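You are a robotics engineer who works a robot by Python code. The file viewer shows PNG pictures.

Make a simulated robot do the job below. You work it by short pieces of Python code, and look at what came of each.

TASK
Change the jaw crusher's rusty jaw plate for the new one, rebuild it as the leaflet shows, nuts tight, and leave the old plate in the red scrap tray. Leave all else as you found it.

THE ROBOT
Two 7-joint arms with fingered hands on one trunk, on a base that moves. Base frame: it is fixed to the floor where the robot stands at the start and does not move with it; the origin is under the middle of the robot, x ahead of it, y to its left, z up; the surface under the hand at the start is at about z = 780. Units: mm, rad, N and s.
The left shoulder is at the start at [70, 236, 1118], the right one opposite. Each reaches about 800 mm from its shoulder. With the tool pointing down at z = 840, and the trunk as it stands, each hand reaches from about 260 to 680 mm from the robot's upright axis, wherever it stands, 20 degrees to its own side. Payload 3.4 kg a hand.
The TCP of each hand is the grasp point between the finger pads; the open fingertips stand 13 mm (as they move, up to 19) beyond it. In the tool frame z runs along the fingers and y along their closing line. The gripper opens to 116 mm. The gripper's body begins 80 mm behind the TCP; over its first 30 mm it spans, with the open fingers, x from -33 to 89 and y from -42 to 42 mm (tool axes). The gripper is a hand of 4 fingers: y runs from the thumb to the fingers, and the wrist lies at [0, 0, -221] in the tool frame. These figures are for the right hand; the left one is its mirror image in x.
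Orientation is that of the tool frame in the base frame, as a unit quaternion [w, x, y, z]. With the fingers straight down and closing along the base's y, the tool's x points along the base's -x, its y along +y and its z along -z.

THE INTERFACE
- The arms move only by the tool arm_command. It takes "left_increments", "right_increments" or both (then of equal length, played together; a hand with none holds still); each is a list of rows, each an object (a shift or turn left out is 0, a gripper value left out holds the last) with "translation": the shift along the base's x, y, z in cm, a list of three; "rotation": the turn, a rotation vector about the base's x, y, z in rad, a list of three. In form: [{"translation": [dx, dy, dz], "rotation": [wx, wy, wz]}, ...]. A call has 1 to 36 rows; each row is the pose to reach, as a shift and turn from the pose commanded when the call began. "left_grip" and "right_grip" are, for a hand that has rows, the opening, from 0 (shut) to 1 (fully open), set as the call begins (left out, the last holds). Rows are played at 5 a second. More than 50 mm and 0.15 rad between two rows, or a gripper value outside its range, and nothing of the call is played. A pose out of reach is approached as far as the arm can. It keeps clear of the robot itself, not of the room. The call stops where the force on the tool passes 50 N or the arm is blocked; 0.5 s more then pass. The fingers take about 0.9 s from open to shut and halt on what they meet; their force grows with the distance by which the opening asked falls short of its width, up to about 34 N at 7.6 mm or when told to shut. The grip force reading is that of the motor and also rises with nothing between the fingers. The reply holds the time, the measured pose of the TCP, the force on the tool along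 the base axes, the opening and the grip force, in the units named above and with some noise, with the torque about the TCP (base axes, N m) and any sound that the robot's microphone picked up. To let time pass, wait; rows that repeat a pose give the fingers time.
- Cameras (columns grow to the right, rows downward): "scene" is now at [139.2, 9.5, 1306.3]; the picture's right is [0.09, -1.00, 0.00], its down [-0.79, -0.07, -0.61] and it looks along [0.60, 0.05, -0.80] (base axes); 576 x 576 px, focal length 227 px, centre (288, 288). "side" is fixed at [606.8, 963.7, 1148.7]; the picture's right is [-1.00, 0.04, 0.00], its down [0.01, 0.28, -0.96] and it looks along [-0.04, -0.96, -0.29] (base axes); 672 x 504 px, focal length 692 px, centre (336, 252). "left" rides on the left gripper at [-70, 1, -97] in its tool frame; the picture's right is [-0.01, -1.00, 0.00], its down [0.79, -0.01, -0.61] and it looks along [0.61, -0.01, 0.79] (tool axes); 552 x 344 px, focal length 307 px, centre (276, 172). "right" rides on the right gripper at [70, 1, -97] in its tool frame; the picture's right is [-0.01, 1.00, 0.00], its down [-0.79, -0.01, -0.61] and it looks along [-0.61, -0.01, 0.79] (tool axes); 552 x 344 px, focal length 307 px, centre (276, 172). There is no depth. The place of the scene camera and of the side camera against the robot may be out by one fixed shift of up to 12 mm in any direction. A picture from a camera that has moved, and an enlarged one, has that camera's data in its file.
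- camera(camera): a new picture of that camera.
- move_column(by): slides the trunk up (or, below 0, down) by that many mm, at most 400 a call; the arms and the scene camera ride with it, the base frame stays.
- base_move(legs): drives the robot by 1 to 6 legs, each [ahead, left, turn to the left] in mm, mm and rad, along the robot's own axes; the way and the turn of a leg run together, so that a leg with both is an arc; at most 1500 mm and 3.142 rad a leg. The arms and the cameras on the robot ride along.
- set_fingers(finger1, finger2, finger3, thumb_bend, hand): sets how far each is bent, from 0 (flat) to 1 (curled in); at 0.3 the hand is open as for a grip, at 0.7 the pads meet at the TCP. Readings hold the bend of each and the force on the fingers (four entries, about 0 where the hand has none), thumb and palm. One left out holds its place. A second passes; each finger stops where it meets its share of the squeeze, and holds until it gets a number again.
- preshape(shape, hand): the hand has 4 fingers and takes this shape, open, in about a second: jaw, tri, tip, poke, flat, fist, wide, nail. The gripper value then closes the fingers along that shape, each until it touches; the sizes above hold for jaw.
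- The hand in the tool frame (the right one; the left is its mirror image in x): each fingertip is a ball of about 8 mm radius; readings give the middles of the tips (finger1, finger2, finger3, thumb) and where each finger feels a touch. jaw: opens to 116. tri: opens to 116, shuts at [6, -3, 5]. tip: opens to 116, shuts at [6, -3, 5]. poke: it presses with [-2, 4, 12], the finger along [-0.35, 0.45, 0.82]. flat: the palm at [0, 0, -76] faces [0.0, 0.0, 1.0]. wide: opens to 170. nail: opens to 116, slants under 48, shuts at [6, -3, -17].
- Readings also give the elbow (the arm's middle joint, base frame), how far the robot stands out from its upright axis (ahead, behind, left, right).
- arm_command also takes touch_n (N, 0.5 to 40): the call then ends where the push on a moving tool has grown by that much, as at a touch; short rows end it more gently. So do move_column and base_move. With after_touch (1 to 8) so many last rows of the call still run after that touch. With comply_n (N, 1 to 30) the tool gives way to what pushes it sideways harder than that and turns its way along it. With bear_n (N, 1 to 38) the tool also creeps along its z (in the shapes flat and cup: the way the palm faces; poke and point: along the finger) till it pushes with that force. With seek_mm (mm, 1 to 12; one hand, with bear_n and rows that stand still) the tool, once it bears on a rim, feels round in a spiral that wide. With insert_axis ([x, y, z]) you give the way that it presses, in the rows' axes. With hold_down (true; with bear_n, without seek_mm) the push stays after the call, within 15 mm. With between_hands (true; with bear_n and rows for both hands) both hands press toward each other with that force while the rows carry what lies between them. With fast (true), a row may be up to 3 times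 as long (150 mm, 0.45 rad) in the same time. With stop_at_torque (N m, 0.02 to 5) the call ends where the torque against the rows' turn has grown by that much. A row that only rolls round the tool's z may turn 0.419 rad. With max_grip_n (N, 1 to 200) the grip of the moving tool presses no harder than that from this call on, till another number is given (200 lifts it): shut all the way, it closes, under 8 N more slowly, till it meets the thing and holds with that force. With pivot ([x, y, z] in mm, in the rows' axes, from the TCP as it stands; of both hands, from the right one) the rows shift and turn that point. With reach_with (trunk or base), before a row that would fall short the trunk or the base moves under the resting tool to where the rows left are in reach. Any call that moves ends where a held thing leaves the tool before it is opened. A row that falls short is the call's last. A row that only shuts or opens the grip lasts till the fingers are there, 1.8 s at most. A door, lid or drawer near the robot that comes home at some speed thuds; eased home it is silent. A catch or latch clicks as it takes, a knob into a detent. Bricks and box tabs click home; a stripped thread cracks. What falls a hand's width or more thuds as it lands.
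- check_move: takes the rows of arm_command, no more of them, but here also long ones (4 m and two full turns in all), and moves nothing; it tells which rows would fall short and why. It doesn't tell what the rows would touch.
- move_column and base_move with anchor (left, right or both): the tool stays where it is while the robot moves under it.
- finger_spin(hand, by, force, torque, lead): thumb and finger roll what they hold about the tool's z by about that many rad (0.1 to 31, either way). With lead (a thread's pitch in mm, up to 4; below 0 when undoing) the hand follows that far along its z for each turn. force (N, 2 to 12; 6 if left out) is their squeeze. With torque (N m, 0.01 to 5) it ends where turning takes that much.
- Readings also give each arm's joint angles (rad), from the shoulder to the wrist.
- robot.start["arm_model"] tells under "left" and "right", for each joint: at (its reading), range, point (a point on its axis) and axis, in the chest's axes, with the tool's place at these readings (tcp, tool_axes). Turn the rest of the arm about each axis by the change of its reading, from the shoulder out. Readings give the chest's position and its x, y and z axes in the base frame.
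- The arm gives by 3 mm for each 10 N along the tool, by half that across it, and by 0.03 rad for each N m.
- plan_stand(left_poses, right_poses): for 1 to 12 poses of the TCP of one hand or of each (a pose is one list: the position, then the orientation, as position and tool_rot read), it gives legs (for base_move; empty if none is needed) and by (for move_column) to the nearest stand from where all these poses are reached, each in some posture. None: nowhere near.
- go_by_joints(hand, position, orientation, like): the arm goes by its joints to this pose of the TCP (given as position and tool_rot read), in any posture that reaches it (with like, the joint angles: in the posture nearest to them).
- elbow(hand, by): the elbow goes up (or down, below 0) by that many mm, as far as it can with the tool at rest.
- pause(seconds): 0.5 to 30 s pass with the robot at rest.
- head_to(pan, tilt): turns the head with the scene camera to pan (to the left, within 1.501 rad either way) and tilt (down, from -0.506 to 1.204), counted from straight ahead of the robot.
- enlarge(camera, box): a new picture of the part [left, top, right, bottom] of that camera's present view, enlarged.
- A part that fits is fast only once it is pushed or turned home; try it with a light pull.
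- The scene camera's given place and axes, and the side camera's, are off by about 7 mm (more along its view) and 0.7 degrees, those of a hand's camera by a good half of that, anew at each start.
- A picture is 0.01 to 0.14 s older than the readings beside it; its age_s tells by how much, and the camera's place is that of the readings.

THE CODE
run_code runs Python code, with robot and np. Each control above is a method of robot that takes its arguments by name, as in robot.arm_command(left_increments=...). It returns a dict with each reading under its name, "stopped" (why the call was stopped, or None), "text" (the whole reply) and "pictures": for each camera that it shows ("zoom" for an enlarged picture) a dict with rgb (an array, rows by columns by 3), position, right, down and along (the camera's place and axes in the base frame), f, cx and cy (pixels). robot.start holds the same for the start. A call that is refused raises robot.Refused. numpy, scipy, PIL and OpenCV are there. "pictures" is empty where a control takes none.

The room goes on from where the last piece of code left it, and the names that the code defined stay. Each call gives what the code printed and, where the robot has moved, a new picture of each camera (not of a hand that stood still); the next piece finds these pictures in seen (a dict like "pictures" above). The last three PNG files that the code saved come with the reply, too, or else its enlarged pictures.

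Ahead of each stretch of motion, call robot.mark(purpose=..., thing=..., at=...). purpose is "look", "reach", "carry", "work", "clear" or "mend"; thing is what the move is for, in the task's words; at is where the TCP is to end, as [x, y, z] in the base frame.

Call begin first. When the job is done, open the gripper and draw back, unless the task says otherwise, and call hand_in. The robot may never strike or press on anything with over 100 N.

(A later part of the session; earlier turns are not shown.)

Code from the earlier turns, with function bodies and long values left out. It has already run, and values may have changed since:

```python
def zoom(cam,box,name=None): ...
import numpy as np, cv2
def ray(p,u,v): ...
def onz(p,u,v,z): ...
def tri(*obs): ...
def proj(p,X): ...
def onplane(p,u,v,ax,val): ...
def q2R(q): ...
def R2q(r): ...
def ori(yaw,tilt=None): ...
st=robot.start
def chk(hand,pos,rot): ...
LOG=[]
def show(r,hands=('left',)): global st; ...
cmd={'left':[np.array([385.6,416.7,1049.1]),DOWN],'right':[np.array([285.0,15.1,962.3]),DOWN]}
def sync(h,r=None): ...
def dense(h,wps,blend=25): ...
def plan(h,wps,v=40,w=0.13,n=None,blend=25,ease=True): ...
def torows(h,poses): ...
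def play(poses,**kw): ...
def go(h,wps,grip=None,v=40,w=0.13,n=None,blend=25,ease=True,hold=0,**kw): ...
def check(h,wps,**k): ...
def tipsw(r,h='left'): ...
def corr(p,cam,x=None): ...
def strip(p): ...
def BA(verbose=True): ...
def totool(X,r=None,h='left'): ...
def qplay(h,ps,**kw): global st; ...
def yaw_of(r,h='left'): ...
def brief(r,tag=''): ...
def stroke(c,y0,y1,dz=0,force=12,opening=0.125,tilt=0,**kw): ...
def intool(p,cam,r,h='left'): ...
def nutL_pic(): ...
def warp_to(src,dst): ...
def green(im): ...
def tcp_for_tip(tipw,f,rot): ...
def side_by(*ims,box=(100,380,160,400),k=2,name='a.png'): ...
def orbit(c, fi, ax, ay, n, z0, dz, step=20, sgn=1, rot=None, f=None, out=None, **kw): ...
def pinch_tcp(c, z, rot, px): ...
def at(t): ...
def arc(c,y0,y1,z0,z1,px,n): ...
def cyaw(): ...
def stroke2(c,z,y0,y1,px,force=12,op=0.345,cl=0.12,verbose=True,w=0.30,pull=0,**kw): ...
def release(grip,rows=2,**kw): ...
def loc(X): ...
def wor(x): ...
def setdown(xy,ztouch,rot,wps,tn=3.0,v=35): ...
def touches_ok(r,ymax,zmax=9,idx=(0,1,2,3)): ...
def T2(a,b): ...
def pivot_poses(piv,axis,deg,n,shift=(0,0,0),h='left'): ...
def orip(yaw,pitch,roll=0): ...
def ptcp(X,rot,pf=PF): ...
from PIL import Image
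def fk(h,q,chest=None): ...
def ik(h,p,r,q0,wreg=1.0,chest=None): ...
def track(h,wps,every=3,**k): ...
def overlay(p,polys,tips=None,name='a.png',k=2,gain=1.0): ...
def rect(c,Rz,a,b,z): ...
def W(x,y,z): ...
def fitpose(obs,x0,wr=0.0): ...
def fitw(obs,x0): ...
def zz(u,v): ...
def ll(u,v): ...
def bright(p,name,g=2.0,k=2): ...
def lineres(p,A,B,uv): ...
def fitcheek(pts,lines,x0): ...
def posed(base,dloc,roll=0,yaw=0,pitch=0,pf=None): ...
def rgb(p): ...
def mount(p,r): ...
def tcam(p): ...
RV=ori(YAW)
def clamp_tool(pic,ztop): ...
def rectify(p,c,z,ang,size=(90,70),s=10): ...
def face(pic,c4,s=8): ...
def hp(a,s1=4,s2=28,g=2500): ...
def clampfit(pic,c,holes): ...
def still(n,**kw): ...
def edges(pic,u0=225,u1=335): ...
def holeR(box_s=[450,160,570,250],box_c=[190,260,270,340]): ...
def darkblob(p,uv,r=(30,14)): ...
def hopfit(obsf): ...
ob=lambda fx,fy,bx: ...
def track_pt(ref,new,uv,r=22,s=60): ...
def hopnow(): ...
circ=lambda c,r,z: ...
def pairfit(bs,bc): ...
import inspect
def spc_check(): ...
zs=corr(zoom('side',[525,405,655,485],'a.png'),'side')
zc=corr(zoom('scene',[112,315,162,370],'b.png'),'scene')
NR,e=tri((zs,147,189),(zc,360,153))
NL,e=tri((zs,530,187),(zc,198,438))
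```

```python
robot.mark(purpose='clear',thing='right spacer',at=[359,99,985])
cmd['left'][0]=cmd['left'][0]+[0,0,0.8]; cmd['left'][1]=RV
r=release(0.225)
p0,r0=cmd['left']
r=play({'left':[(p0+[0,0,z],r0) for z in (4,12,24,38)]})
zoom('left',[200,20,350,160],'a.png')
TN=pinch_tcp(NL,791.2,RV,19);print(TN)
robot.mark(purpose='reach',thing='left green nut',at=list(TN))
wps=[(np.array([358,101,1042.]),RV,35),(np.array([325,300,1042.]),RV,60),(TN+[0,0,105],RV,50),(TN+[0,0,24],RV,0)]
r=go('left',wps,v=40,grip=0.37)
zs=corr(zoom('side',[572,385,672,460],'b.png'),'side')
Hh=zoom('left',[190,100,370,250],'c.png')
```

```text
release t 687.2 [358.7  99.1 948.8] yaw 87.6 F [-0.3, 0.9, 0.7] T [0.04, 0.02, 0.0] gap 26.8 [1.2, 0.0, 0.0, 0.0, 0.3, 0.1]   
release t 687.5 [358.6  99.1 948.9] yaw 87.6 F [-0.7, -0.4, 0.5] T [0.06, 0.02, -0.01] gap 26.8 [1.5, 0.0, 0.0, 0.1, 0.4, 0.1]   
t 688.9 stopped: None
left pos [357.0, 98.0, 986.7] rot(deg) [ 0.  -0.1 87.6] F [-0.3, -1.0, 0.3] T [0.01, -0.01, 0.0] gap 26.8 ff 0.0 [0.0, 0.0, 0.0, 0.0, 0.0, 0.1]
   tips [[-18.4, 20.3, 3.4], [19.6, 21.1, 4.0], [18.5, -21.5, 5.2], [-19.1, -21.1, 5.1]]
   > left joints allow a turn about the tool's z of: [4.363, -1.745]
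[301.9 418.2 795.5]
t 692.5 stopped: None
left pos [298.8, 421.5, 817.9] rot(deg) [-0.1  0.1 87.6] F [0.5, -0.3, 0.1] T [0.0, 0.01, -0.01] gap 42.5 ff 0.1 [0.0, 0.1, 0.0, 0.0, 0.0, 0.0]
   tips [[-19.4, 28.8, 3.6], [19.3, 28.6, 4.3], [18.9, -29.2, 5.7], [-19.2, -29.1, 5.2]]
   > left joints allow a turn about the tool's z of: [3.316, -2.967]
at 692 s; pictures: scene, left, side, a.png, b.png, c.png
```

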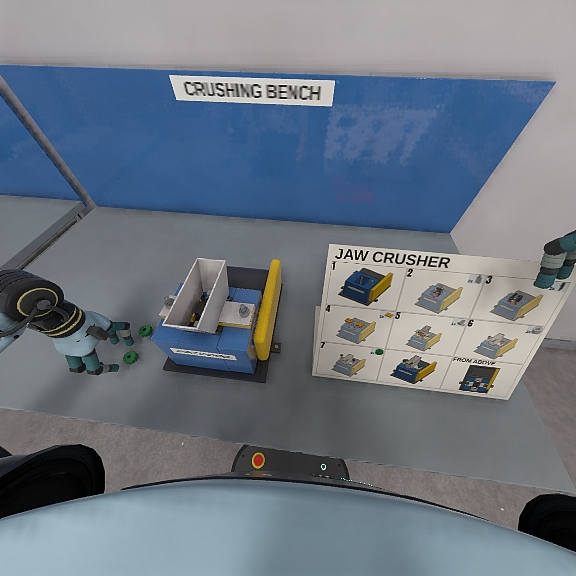

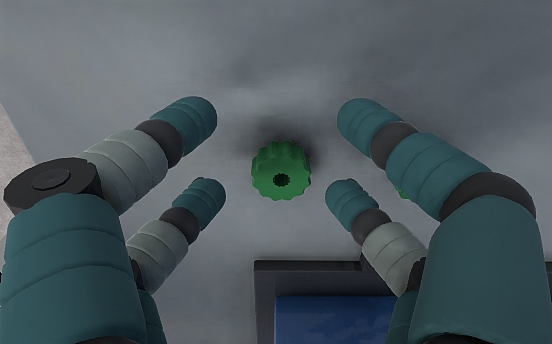

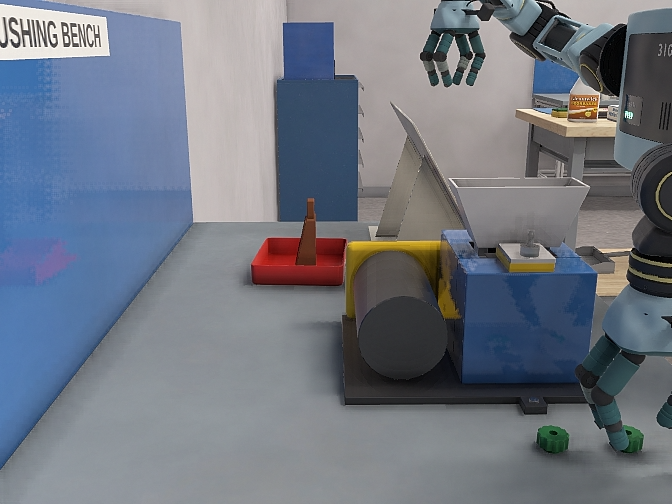

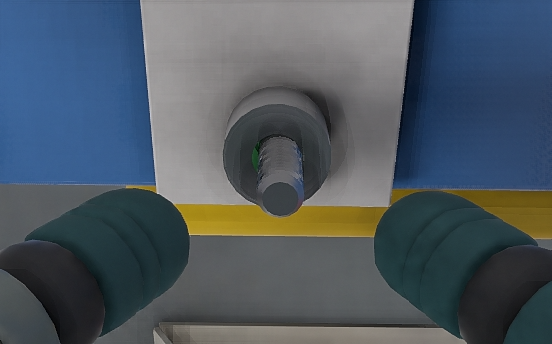

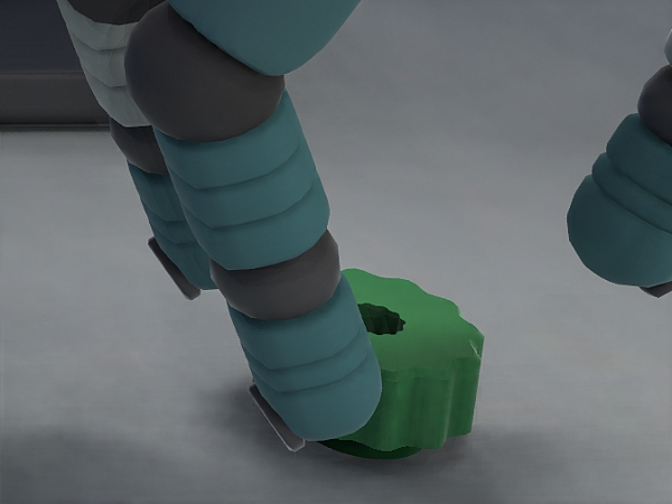

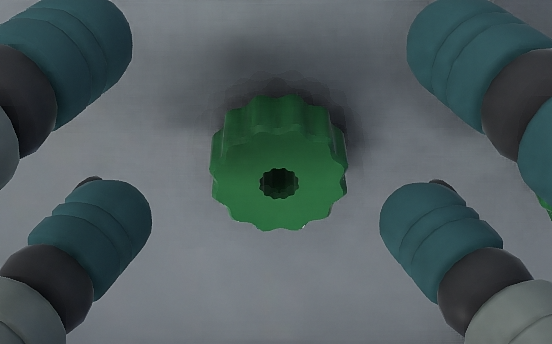

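```python
tc=tcam(Hh);zt=st['left_position'][2]-797
n_t=onz(tc,279,184,zt);print(n_t, 'world by reading',np.array(st['left_position'])+q2R(st['left_tool_rot']).apply(n_t),NL)
polys=[circ(n_t,15,zt),circ(n_t,4.2,zt),circ(n_t,15,zt+12)]
overlay(tc,polys,name='a.png',k=2,gain=1.5)
# lobe angles
im=Hh['rgb'].astype(int);g=(im[...,1]-im[...,0]>25)
for a in range(0,360,5):
    rs=np.arange(11,17,0.1);ok=[]
    for rr in rs:
        u,v=proj(tc,n_t+rr*np.array([np.cos(np.radians(a)),np.sin(np.radians(a)),0]));ok.append(g[int(round(v)),int(round(u))])
    ok=np.array(ok)
    if a<=80 or a>=280: print(a,round(rs[ok].max(),1) if ok.any() else None,end='; ')
```

```text
[21.1 -1.8 20.9] world by reading [299.7 400.3 797.1] [301.1 399.2 797. ]
0 12.4; 5 12.8; 10 13.2; 15 13.5; 20 13.3; 25 12.5; 30 12.4; 35 12.7; 40 13.4; 45 14.0; 50 13.6; 55 13.1; 60 12.8; 65 12.9; 70 13.8; 75 14.2; 80 14.1; 280 14.0; 285 13.6; 290 12.7; 295 12.5; 300 12.6; 305 13.0; 310 13.8; 315 13.4; 320 12.7; 325 12.3; 330 12.3; 335 12.7; 340 13.5; 345 13.4; 350 12.9; 355 12.5;
at 692 s; pictures: a.png
```

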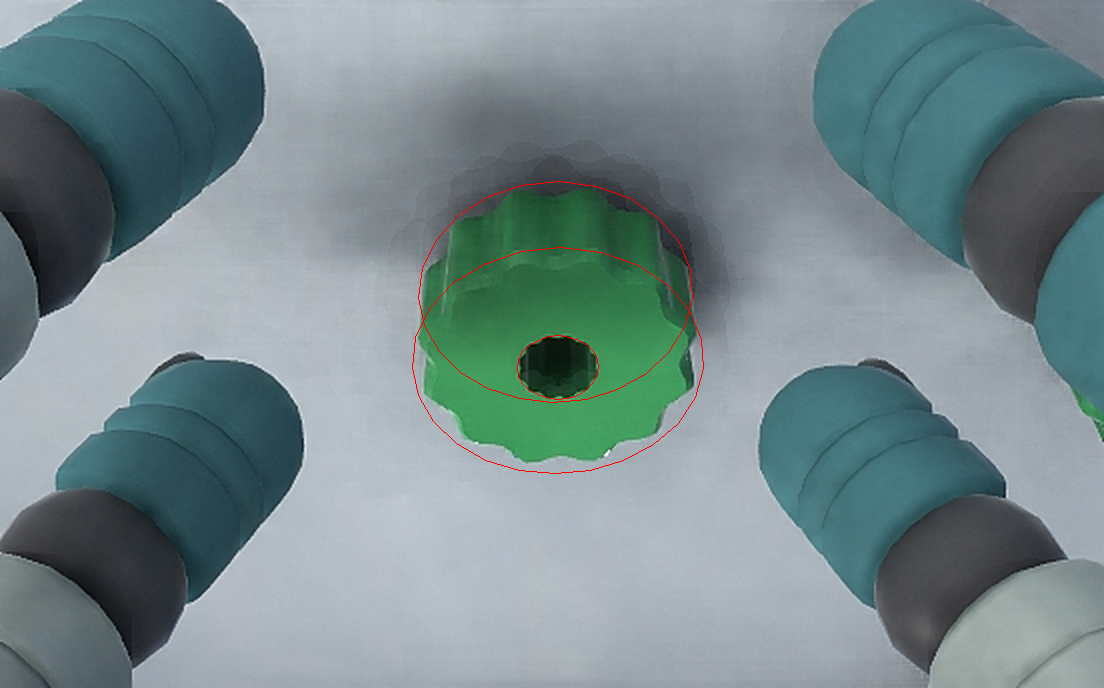

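```python
p0,r0=cmd['left']
r=go('left',[(np.array([p0[0]+1.7,p0[1]-1.7,809.]),RV,5),(np.array([p0[0]+1.7,p0[1]-1.7,796.5]),RV,0)],v=8,touch_n=3)
Hh=zoom('left',[190,130,370,280],'c.png')
zs=corr(zoom('side',[572,395,672,470],'b.png'),'side')
```

```text
t 694.1 stopped: None
left pos [301.6, 416.6, 797.5] rot(deg) [-0.3  0.  87.6] F [-0.1, -0.5, -0.8] T [0.02, -0.01, 0.02] gap 42.5 ff 0.1 [0.0, 0.0, 0.1, 0.0, 0.0, 0.1]
   tips [[-19.4, 28.8, 3.6], [19.3, 28.6, 4.3], [18.9, -29.2, 5.7], [-19.2, -29.1, 5.2]]
   > left joints allow a turn about the tool's z of: [3.316, -2.967]
at 694 s; pictures: scene, left, side, c.png, b.png
```

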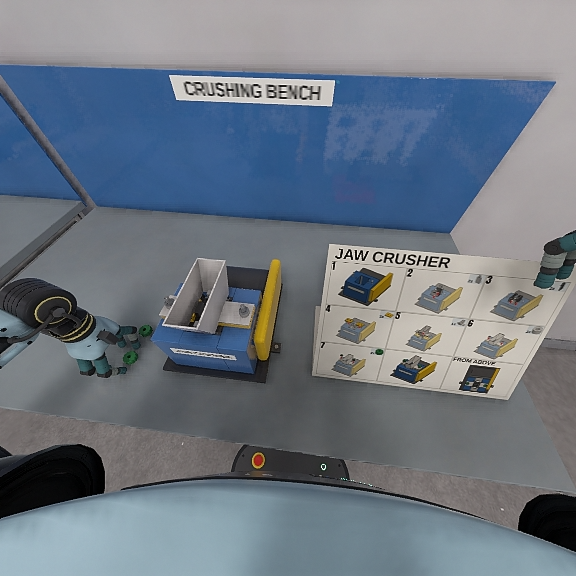

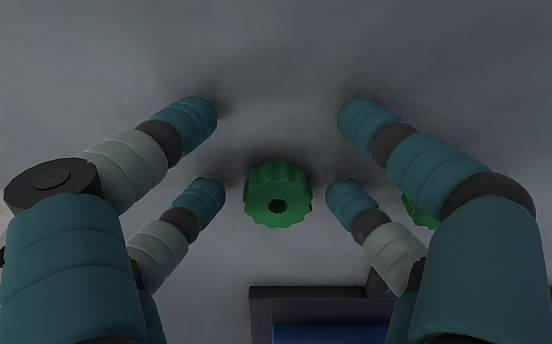

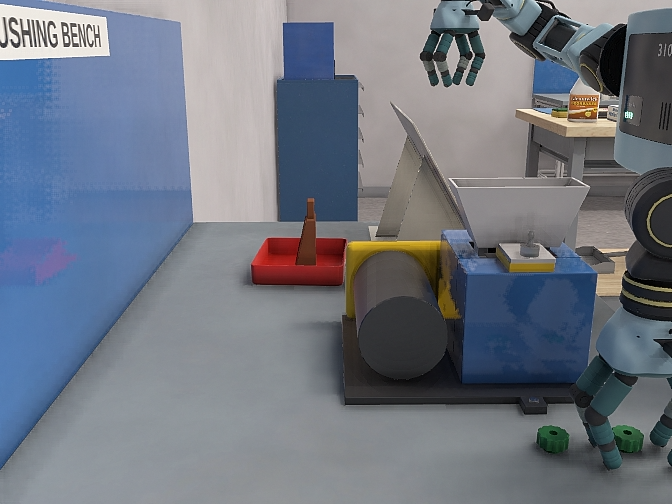

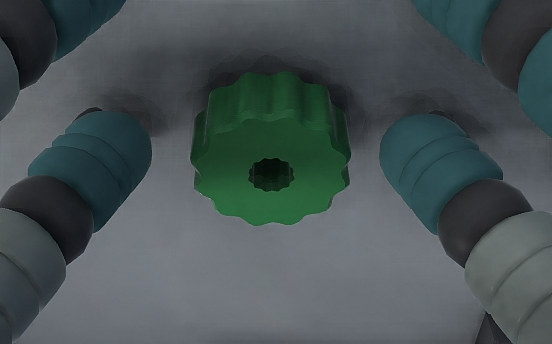

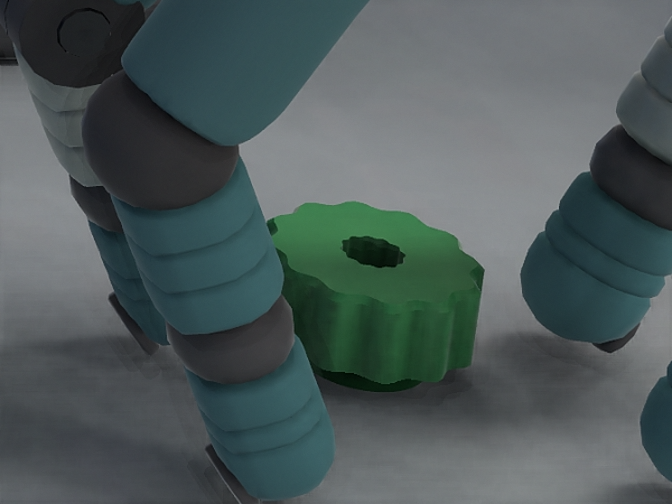

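```python
tc=tcam(Hh);zt=st['left_position'][2]-797
n_t=onz(tc,271.5,175,zt);print(n_t)
overlay(tc,[circ(n_t,14,zt)],tips=np.array(st['left_fingertips']),name='a.png',k=2,gain=1.6)
p0,r0=cmd['left']
d=RV.apply([np.clip(n_t[0]-19,-1.5,1.5),0,1.0]);print(d)
if abs(n_t[0]-19)<2.5:
    r=play({'left':[(p0+d,r0)]*4},left_grip=0.12,max_grip_n=12)
    Hh=zoom('left',[190,130,370,280],'c.png')
```

```text
[18.3  0.   0.5]
[ 0.   0.7 -1. ]
t 695.5 stopped: None
left pos [301.6, 419.0, 795.0] rot(deg) [-0.3  0.  87.6] F [0.0, -0.1, 1.0] T [-0.05, 0.04, 0.0] gap 15.7 ff 0.1 [0.0, 3.6, 3.2, 0.0, 0.0, 0.1]
   tips [[-19.3, 11.0, 2.2], [19.4, 20.3, 5.9], [19.0, -19.3, 4.0], [-18.5, -12.6, 2.6]]
   > left_mean force: [0.21, -0.09, 0.74]
   > left_touch: [-, [18.9, 14.7, 6.2], [18.0, -13.9, 5.0], -]
   > right_mean force: [-0.33, 0.0, -0.07]
   > left joints allow a turn about the tool's z of: [3.316, -2.967]
at 696 s; pictures: scene, left, side, a.png, c.png
```

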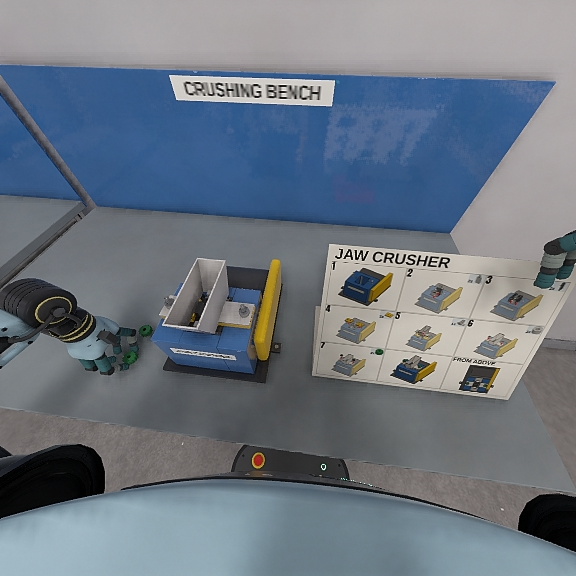

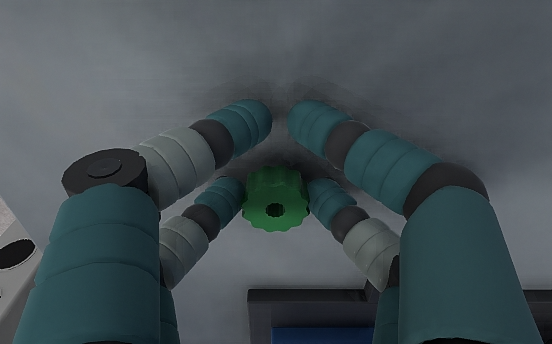

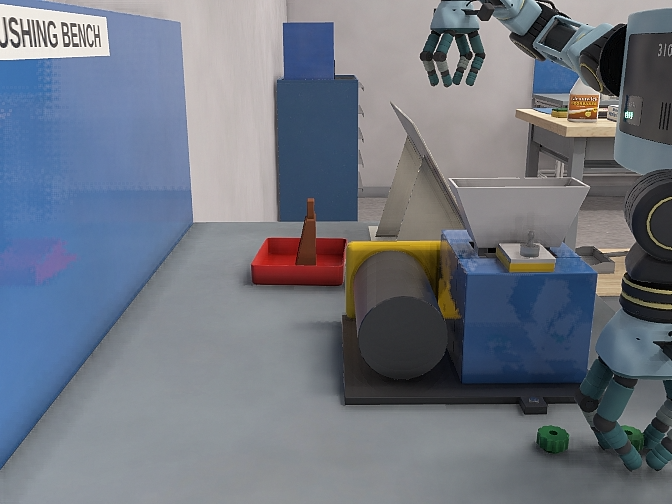

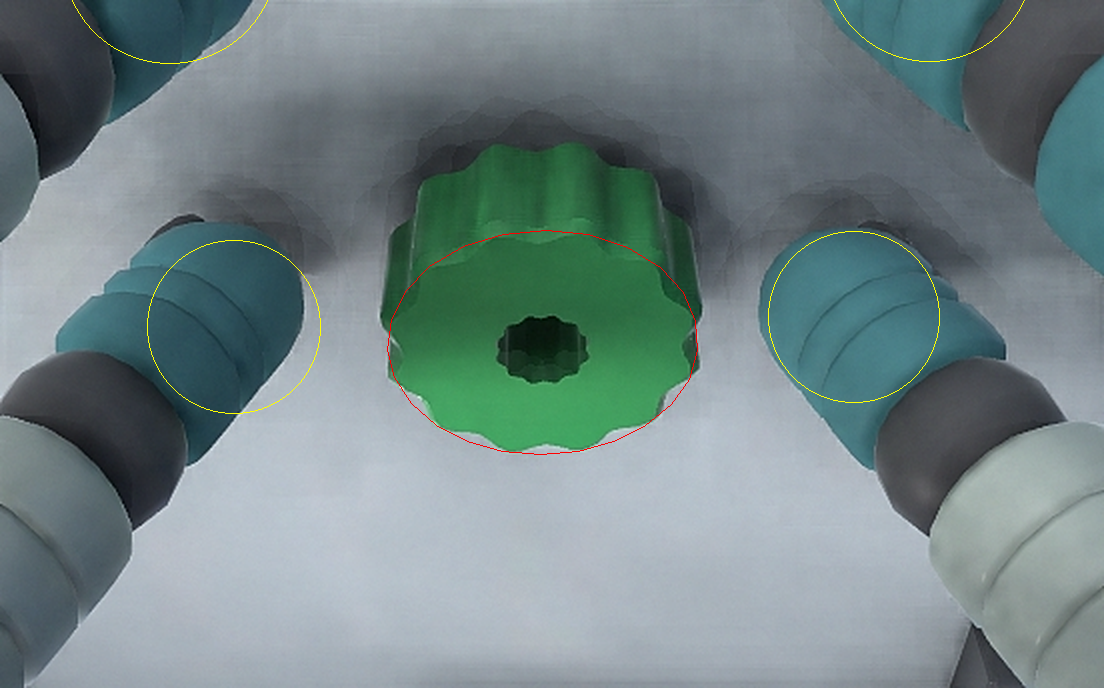

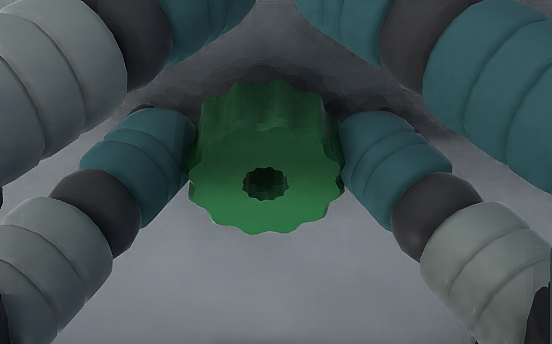

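```python
tc=tcam(Hh);n_t=onz(tc,265,184,-2.0);print(n_t)
STL=W(0.2,74,0);off=RV.apply([n_t[0],n_t[1],0]);T=np.array([STL[0]-off[0],STL[1]-off[1],0]);print(STL,T)
robot.mark(purpose='carry',thing='left green nut',at=[T[0],T[1],964])
p0,r0=cmd['left']
r=play({'left':[(p0+[0,0,z],r0) for z in (0,3,10,22)]})
if min(r['left_finger forces'][1:3])>2:
    wps=[(np.array([304,414,900.]),RV,50),(np.array([345,325,1012.]),RV,40),(T+[0,1,1010],RV,20),(T+[0,0,984],RV,0)]
    r=go('left',wps,v=32)
Hh=zoom('left',[190,130,370,280],'c.png')
zs=corr(zoom('side',[490,185,570,255],'a.png'),'side');zc=corr(zoom('scene',[140,262,190,315],'b.png'),'scene')
```

```text
[18.1  1.2 -2. ]
[364.3 264.5   0. ] [366.3 282.6   0. ]
t 697.0 stopped: None
left pos [300.7, 416.9, 815.5] rot(deg) [-0.3  0.  87.6] F [-0.2, 0.0, 0.0] T [0.01, 0.03, 0.0] gap 14.7 ff 0.0 [0.0, 10.0, 9.9, 0.0, 0.1, 0.0]
   tips [[-19.1, 15.3, 5.3], [18.5, 19.7, 6.4], [18.6, -18.7, 6.1], [-18.4, -15.6, 3.6]]
   > left_touch: [-, [19.2, 13.9, 6.5], [18.1, -14.1, 6.7], -]
   > left joints allow a turn about the tool's z of: [3.316, -2.967]
t 700.0 stopped: None
left pos [363.9, 280.7, 981.8] rot(deg) [-0.1  0.  87.6] F [0.2, 0.1, 0.5] T [0.01, -0.01, 0.02] gap 15.3 ff 0.1 [0.0, 21.5, 21.4, 0.0, 0.1, 0.0]
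   tips [[-19.1, 15.3, 5.3], [18.5, 19.7, 6.4], [19.0, -18.7, 5.2], [-18.4, -15.6, 3.6]]
   > left_touch: [-, [19.5, 14.4, 6.1], [18.6, -14.4, 5.0], -]
   > left joints allow a turn about the tool's z of: [3.84, -2.443]
at 700 s; pictures: scene, left, side, c.png, a.png, b.png
```

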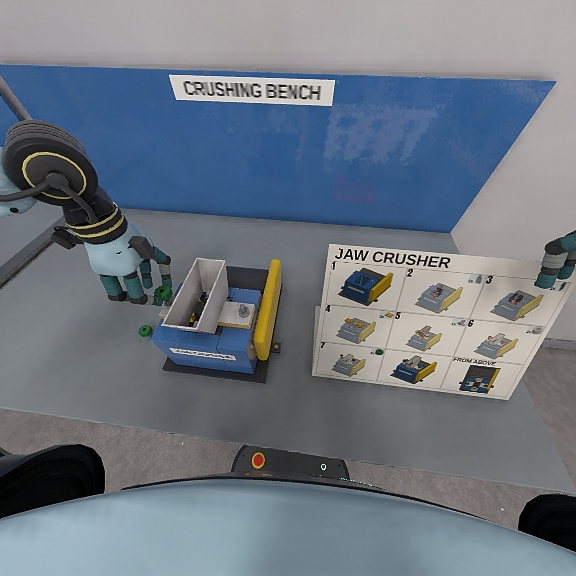

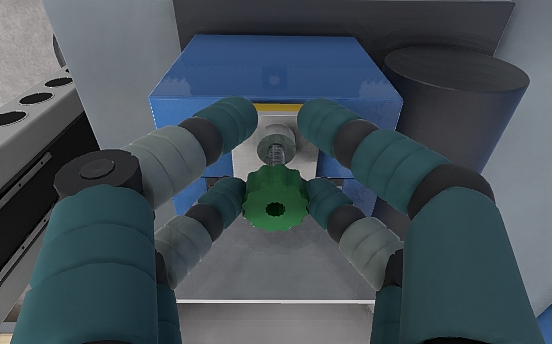

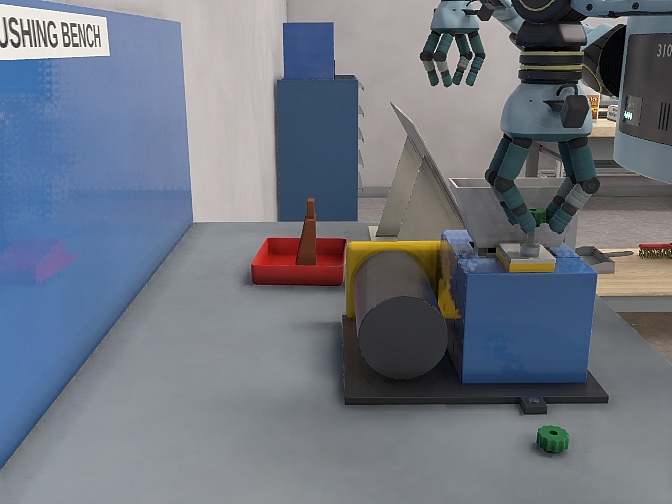

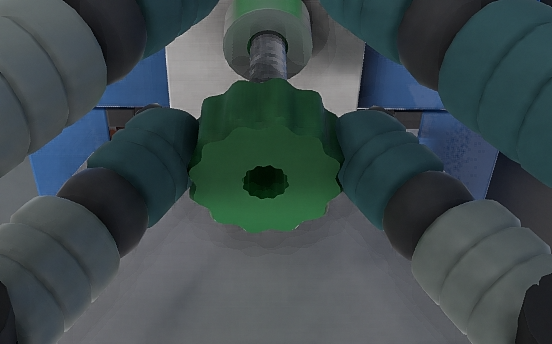

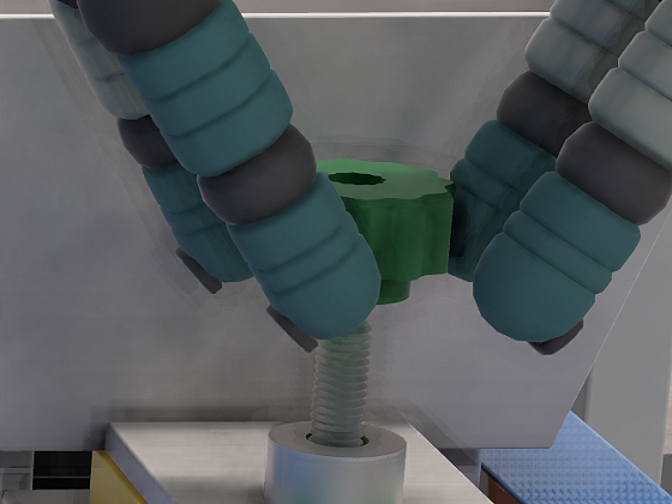

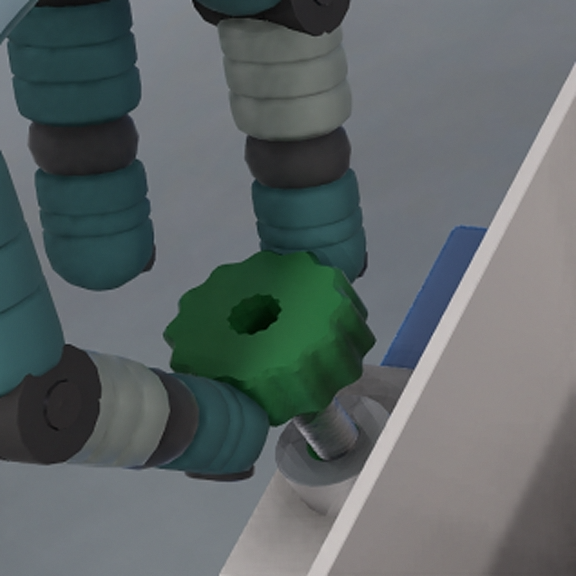

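```python
A,e=tri((zs,356,179),(zc,255,314));print('nut top',A,e)
B,e=tri((zs,337,439),(zc,335,441));print('spacer top',B,e)
overlay(zs,[circ(STL,4,962),circ(STL,4,944.5),circ(STL,9.4,944.5),circ(A,4,A[2]),circ(A,14,A[2]),circ(A,14,A[2]-12),circ(A,9,A[2]-16)],name='a.png',k=2,gain=1.3)
overlay(zc,[circ(STL,4,962),circ(STL,4,944.5),circ(STL,9.4,944.5),circ(A,4,A[2]),circ(A,14,A[2]),circ(A,14,A[2]-12)],name='b.png',k=2,gain=1.3)
tc=tcam(Hh);n_t=onz(tc,266,182,-2.0);zt=st['left_position'][2]
overlay(tc,[circ(n_t,4,-2),circ(n_t,14,-2),circ(n_t,14,10),circ(n_t,4,zt-944.5),circ(n_t,9.4,zt-944.5)],name='c.png',k=2,gain=1.5);print(n_t)
```

```text
nut top [363.7 262.  982.8] [0.1, 0.1]
spacer top [364.3 265.1 943.9] [0.1, 0.1]
[17.6  1.  -2. ]
at 700 s; pictures: a.png, b.png, c.png
```

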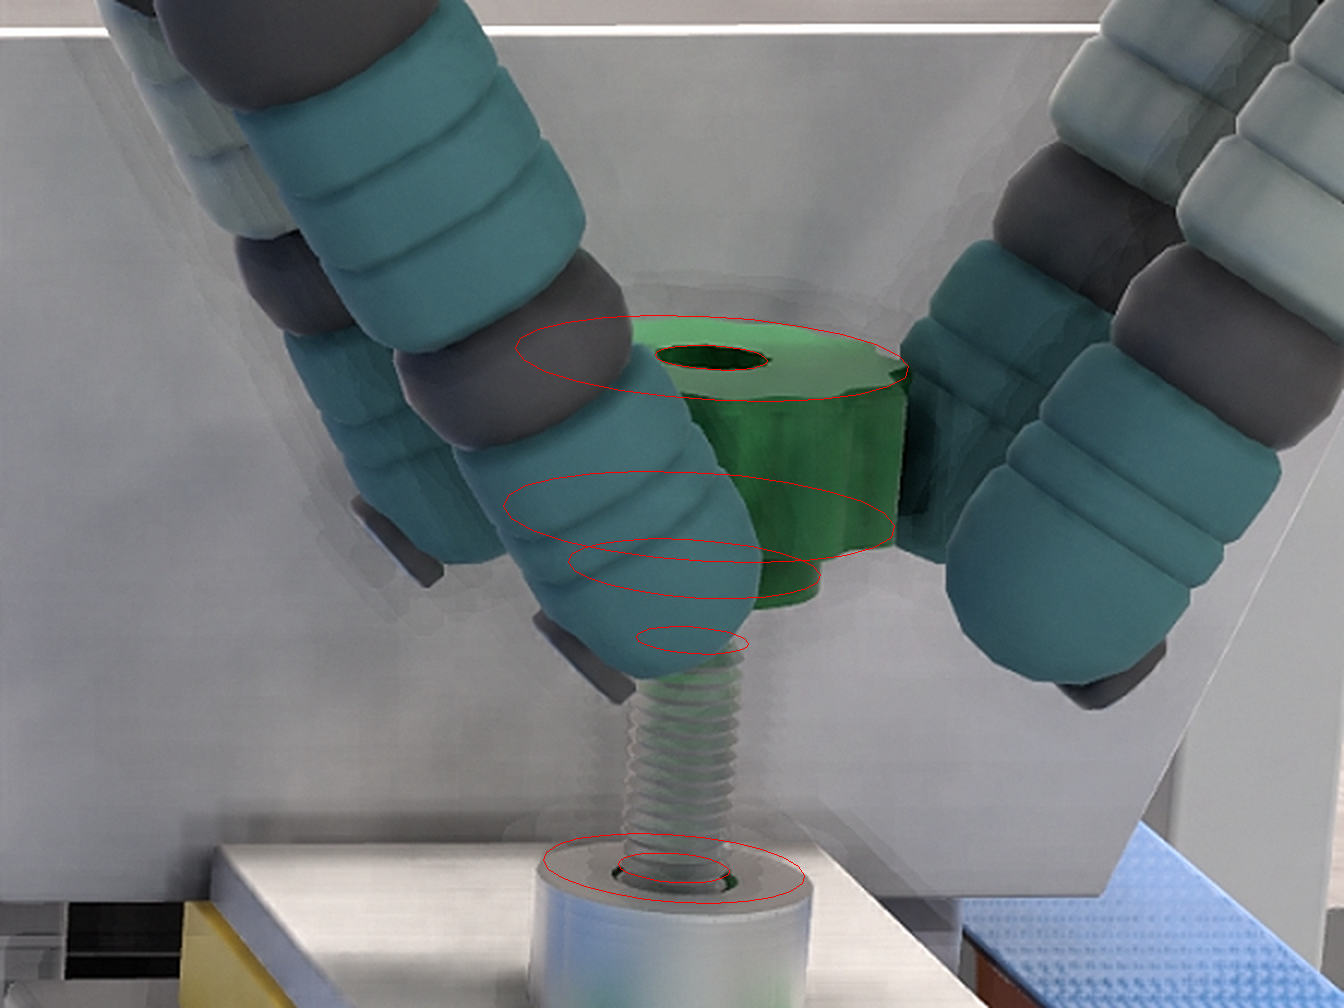

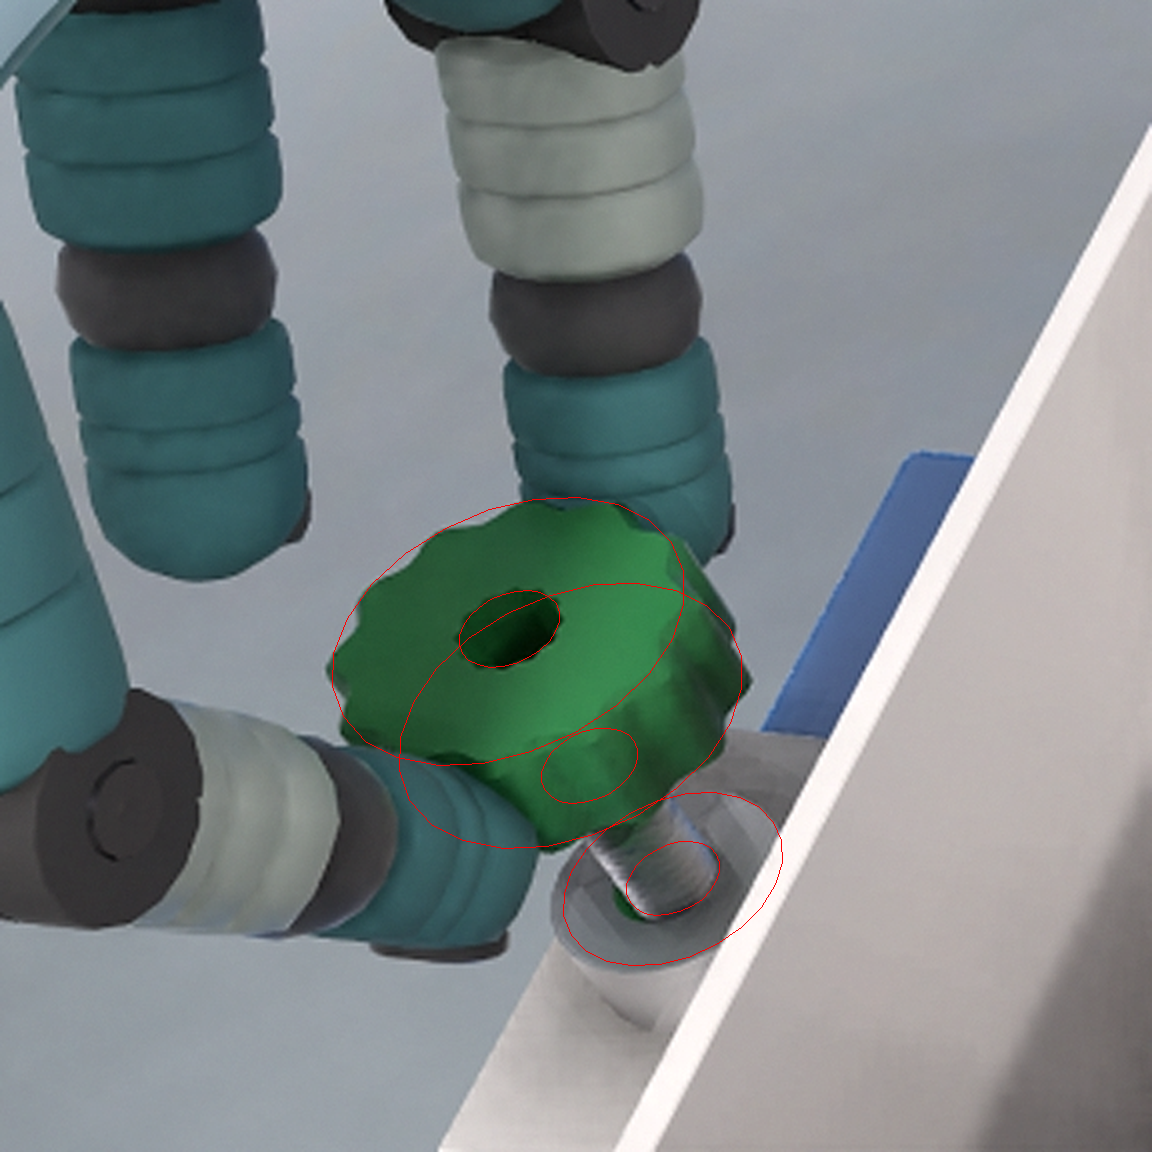

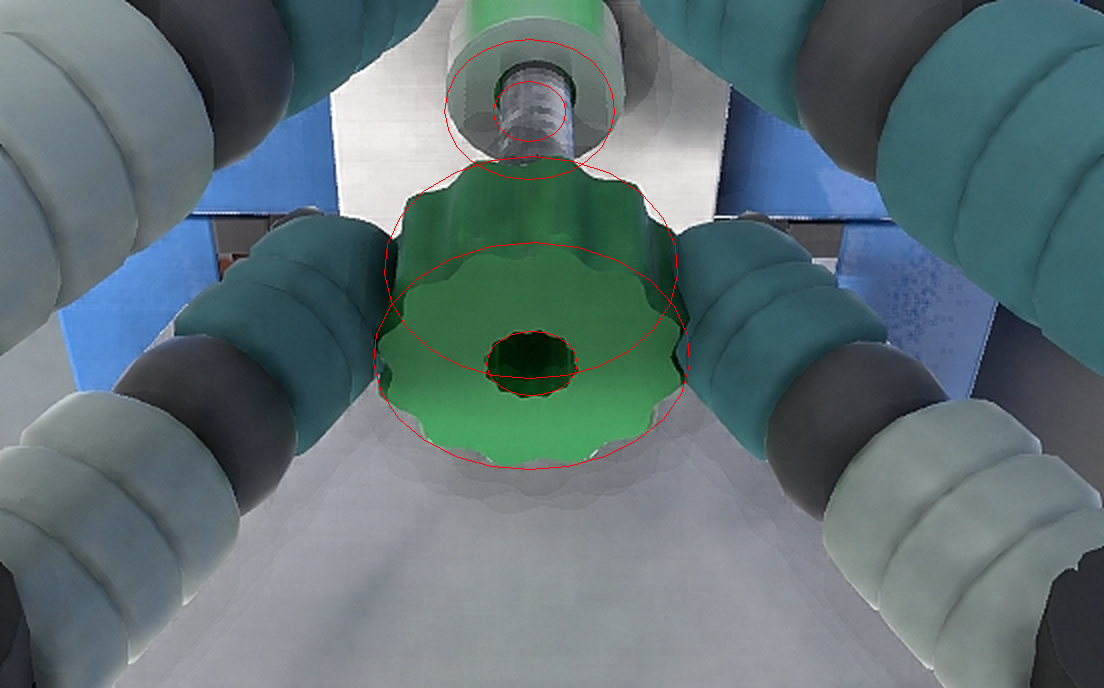

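```python
p0,r0=cmd['left']
d=np.array([0.6,2.4,-2.0])
r=play({'left':[(p0+d*0.6,r0),(p0+d,r0)]})
def nutviews(A0,studc=STL,bs=[490,185,570,255],bc=[140,262,190,315]):
    zs=corr(zoom('side',bs),'side');zc=corr(zoom('scene',bc),'scene')
    return zs,zc
zs0,zc0=zs,zc
zs,zc=nutviews(A)
us,m1=track_pt(zs0,zs,(362,180),r=(30,14),s=50);uc,m2=track_pt(zc0,zc,(255,314),r=40,s=60)
A2,e=tri((zs,us[0]-6,us[1]-1),(zc,*uc));print(us,m1,uc,m2,A2,e)
overlay(zs,[circ(STL,4,962),circ(A2,4,A2[2]),circ(A2,14,A2[2]),circ(A2,9,A2[2]-16.7)],name='a.png',k=2,gain=1.3)
Hh=zoom('left',[190,110,370,260]);tc=tcam(Hh);zt=st['left_position'][2]
overlay(tc,[circ(n_t,4,-2),circ(n_t,14,-2),circ(n_t,14,10),circ(n_t,4,zt-944.5),circ(n_t,9.4,zt-944.5)],name='c.png',k=2,gain=1.5)
```

```text
t 700.9 stopped: None
left pos [364.4, 284.3, 980.7] rot(deg) [-0.3  0.  87.6] F [0.3, -0.2, 0.7] T [0.0, 0.0, -0.01] gap 15.3 ff 0.0 [0.0, 23.7, 23.6, 0.0, 0.1, 0.0]
   tips [[-19.1, 15.3, 5.3], [18.5, 19.7, 6.4], [19.0, -18.7, 5.2], [-18.4, -15.6, 3.6]]
   > left_touch: [-, [19.5, 13.9, 5.6], [17.9, -13.2, 4.7], -]
   > left joints allow a turn about the tool's z of: [3.84, -2.443]
[365.2 190.9] 0.9905062 [240.1 313.2] 0.9950732 [364.2 265.4 982. ] [0.0, 0.0]
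at 701 s; pictures: scene, left, side, a.png, c.png
```

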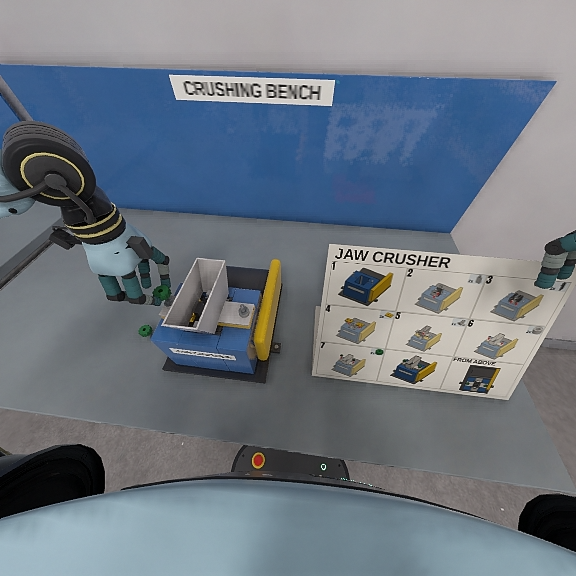

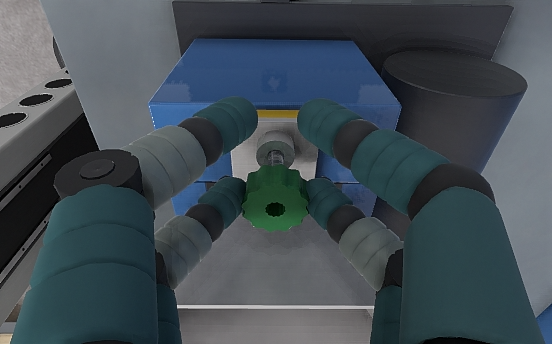

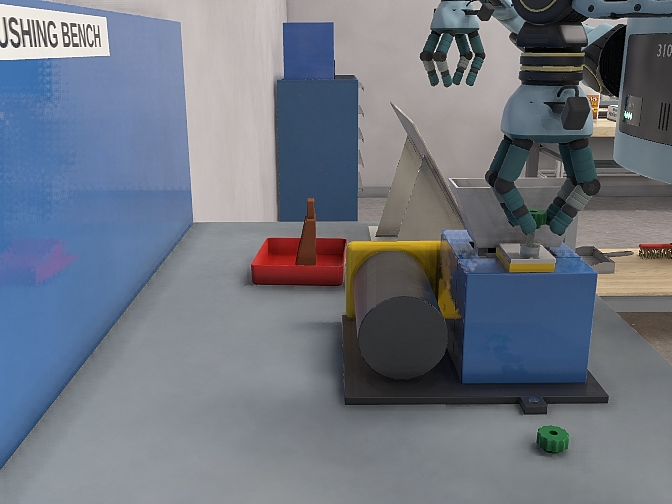

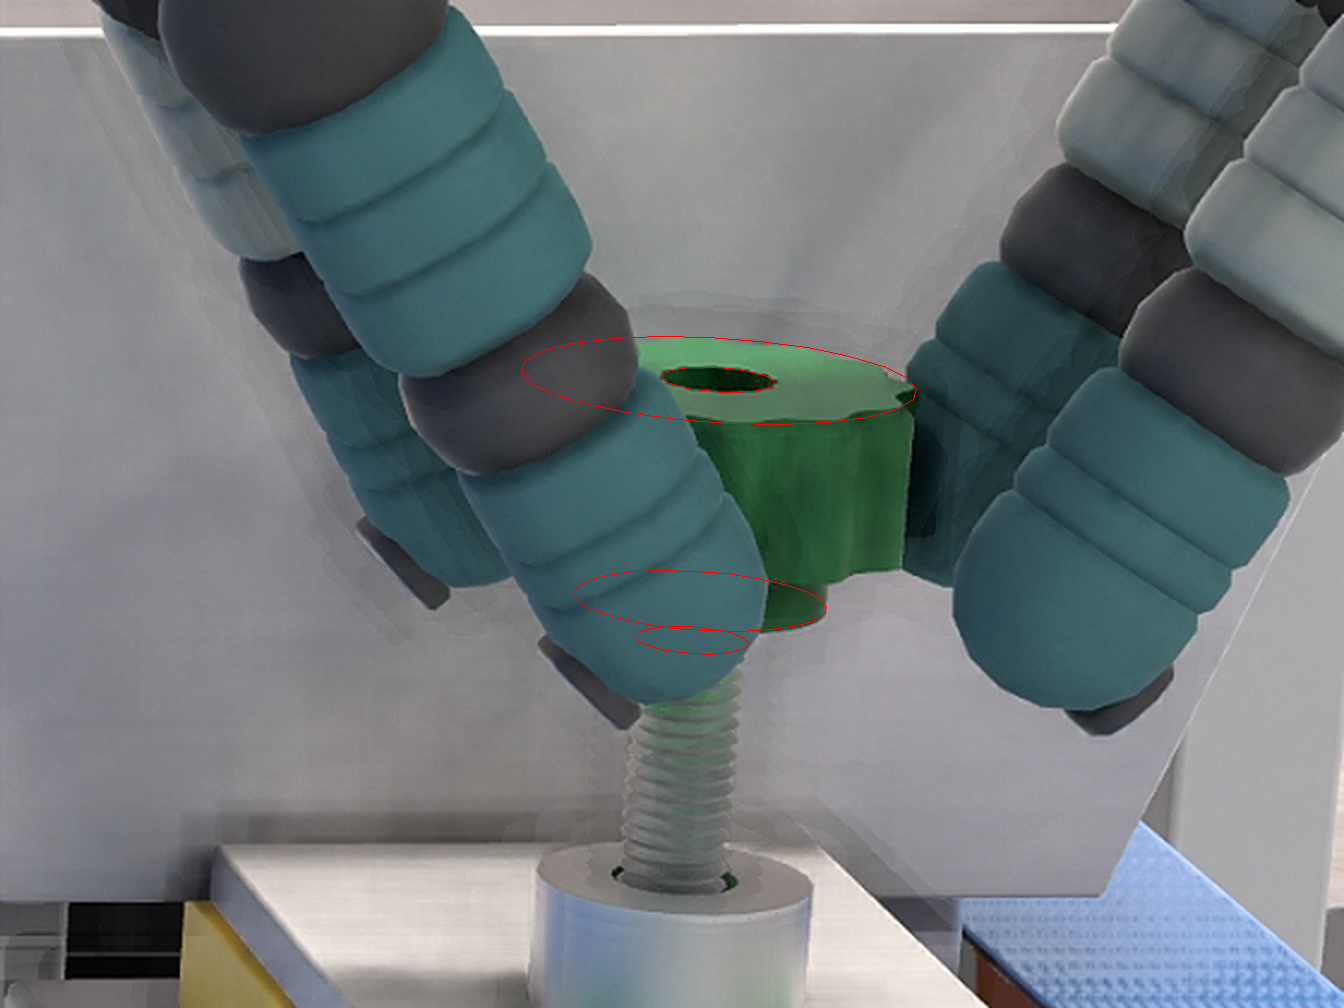

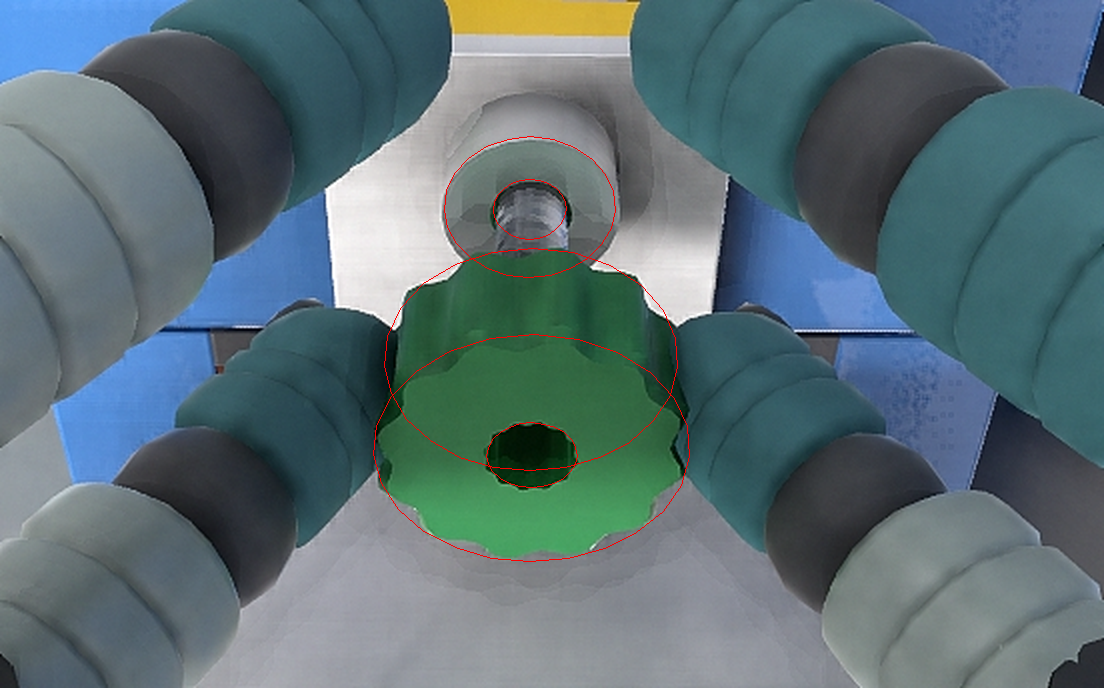

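```python
p0,r0=cmd['left']
p1=p0+[0.0,-0.3,0]
zsr=[-1.5,-3,-4.5,-6,-8,-10,-12,-14,-16,-18,-20]
r=play({'left':[(p1+[0,0,z],r0) for z in zsr]},touch_n=3)
zs,zc=nutviews(A)
Image.fromarray(zs['rgb']).save('a.png');Image.fromarray(zc['rgb']).save('b.png')
Hh=zoom('left',[190,110,370,260],'c.png')
```

```text
t 703.5 stopped: stopped in row 11 (left hand): the force on the tool changed by as much as was asked; the commanded pose now lies on the row's line, as far along as the tool got
left pos [366.1, 283.2, 964.5] rot(deg) [-0.1  0.  87.6] F [0.1, -3.0, -2.0] T [0.02, -0.01, 0.02] gap 15.3 ff 0.1 [0.0, 23.2, 24.2, 0.1, 0.1, 0.1]
   tips [[-19.1, 15.3, 5.3], [18.5, 19.7, 6.4], [19.0, -18.7, 5.2], [-18.4, -15.6, 3.6]]
   > left_touch: [-, [19.0, 13.9, 6.1], [18.5, -14.5, 4.8], -]
   > left joints allow a turn about the tool's z of: [3.665, -2.269]
   > stopped in row 11 (left hand): the force on the tool changed by as much as was asked; the commanded pose now lies on the row's line, as far along as the tool got
at 703 s; pictures: scene, left, side, a.png, b.png, c.png
```

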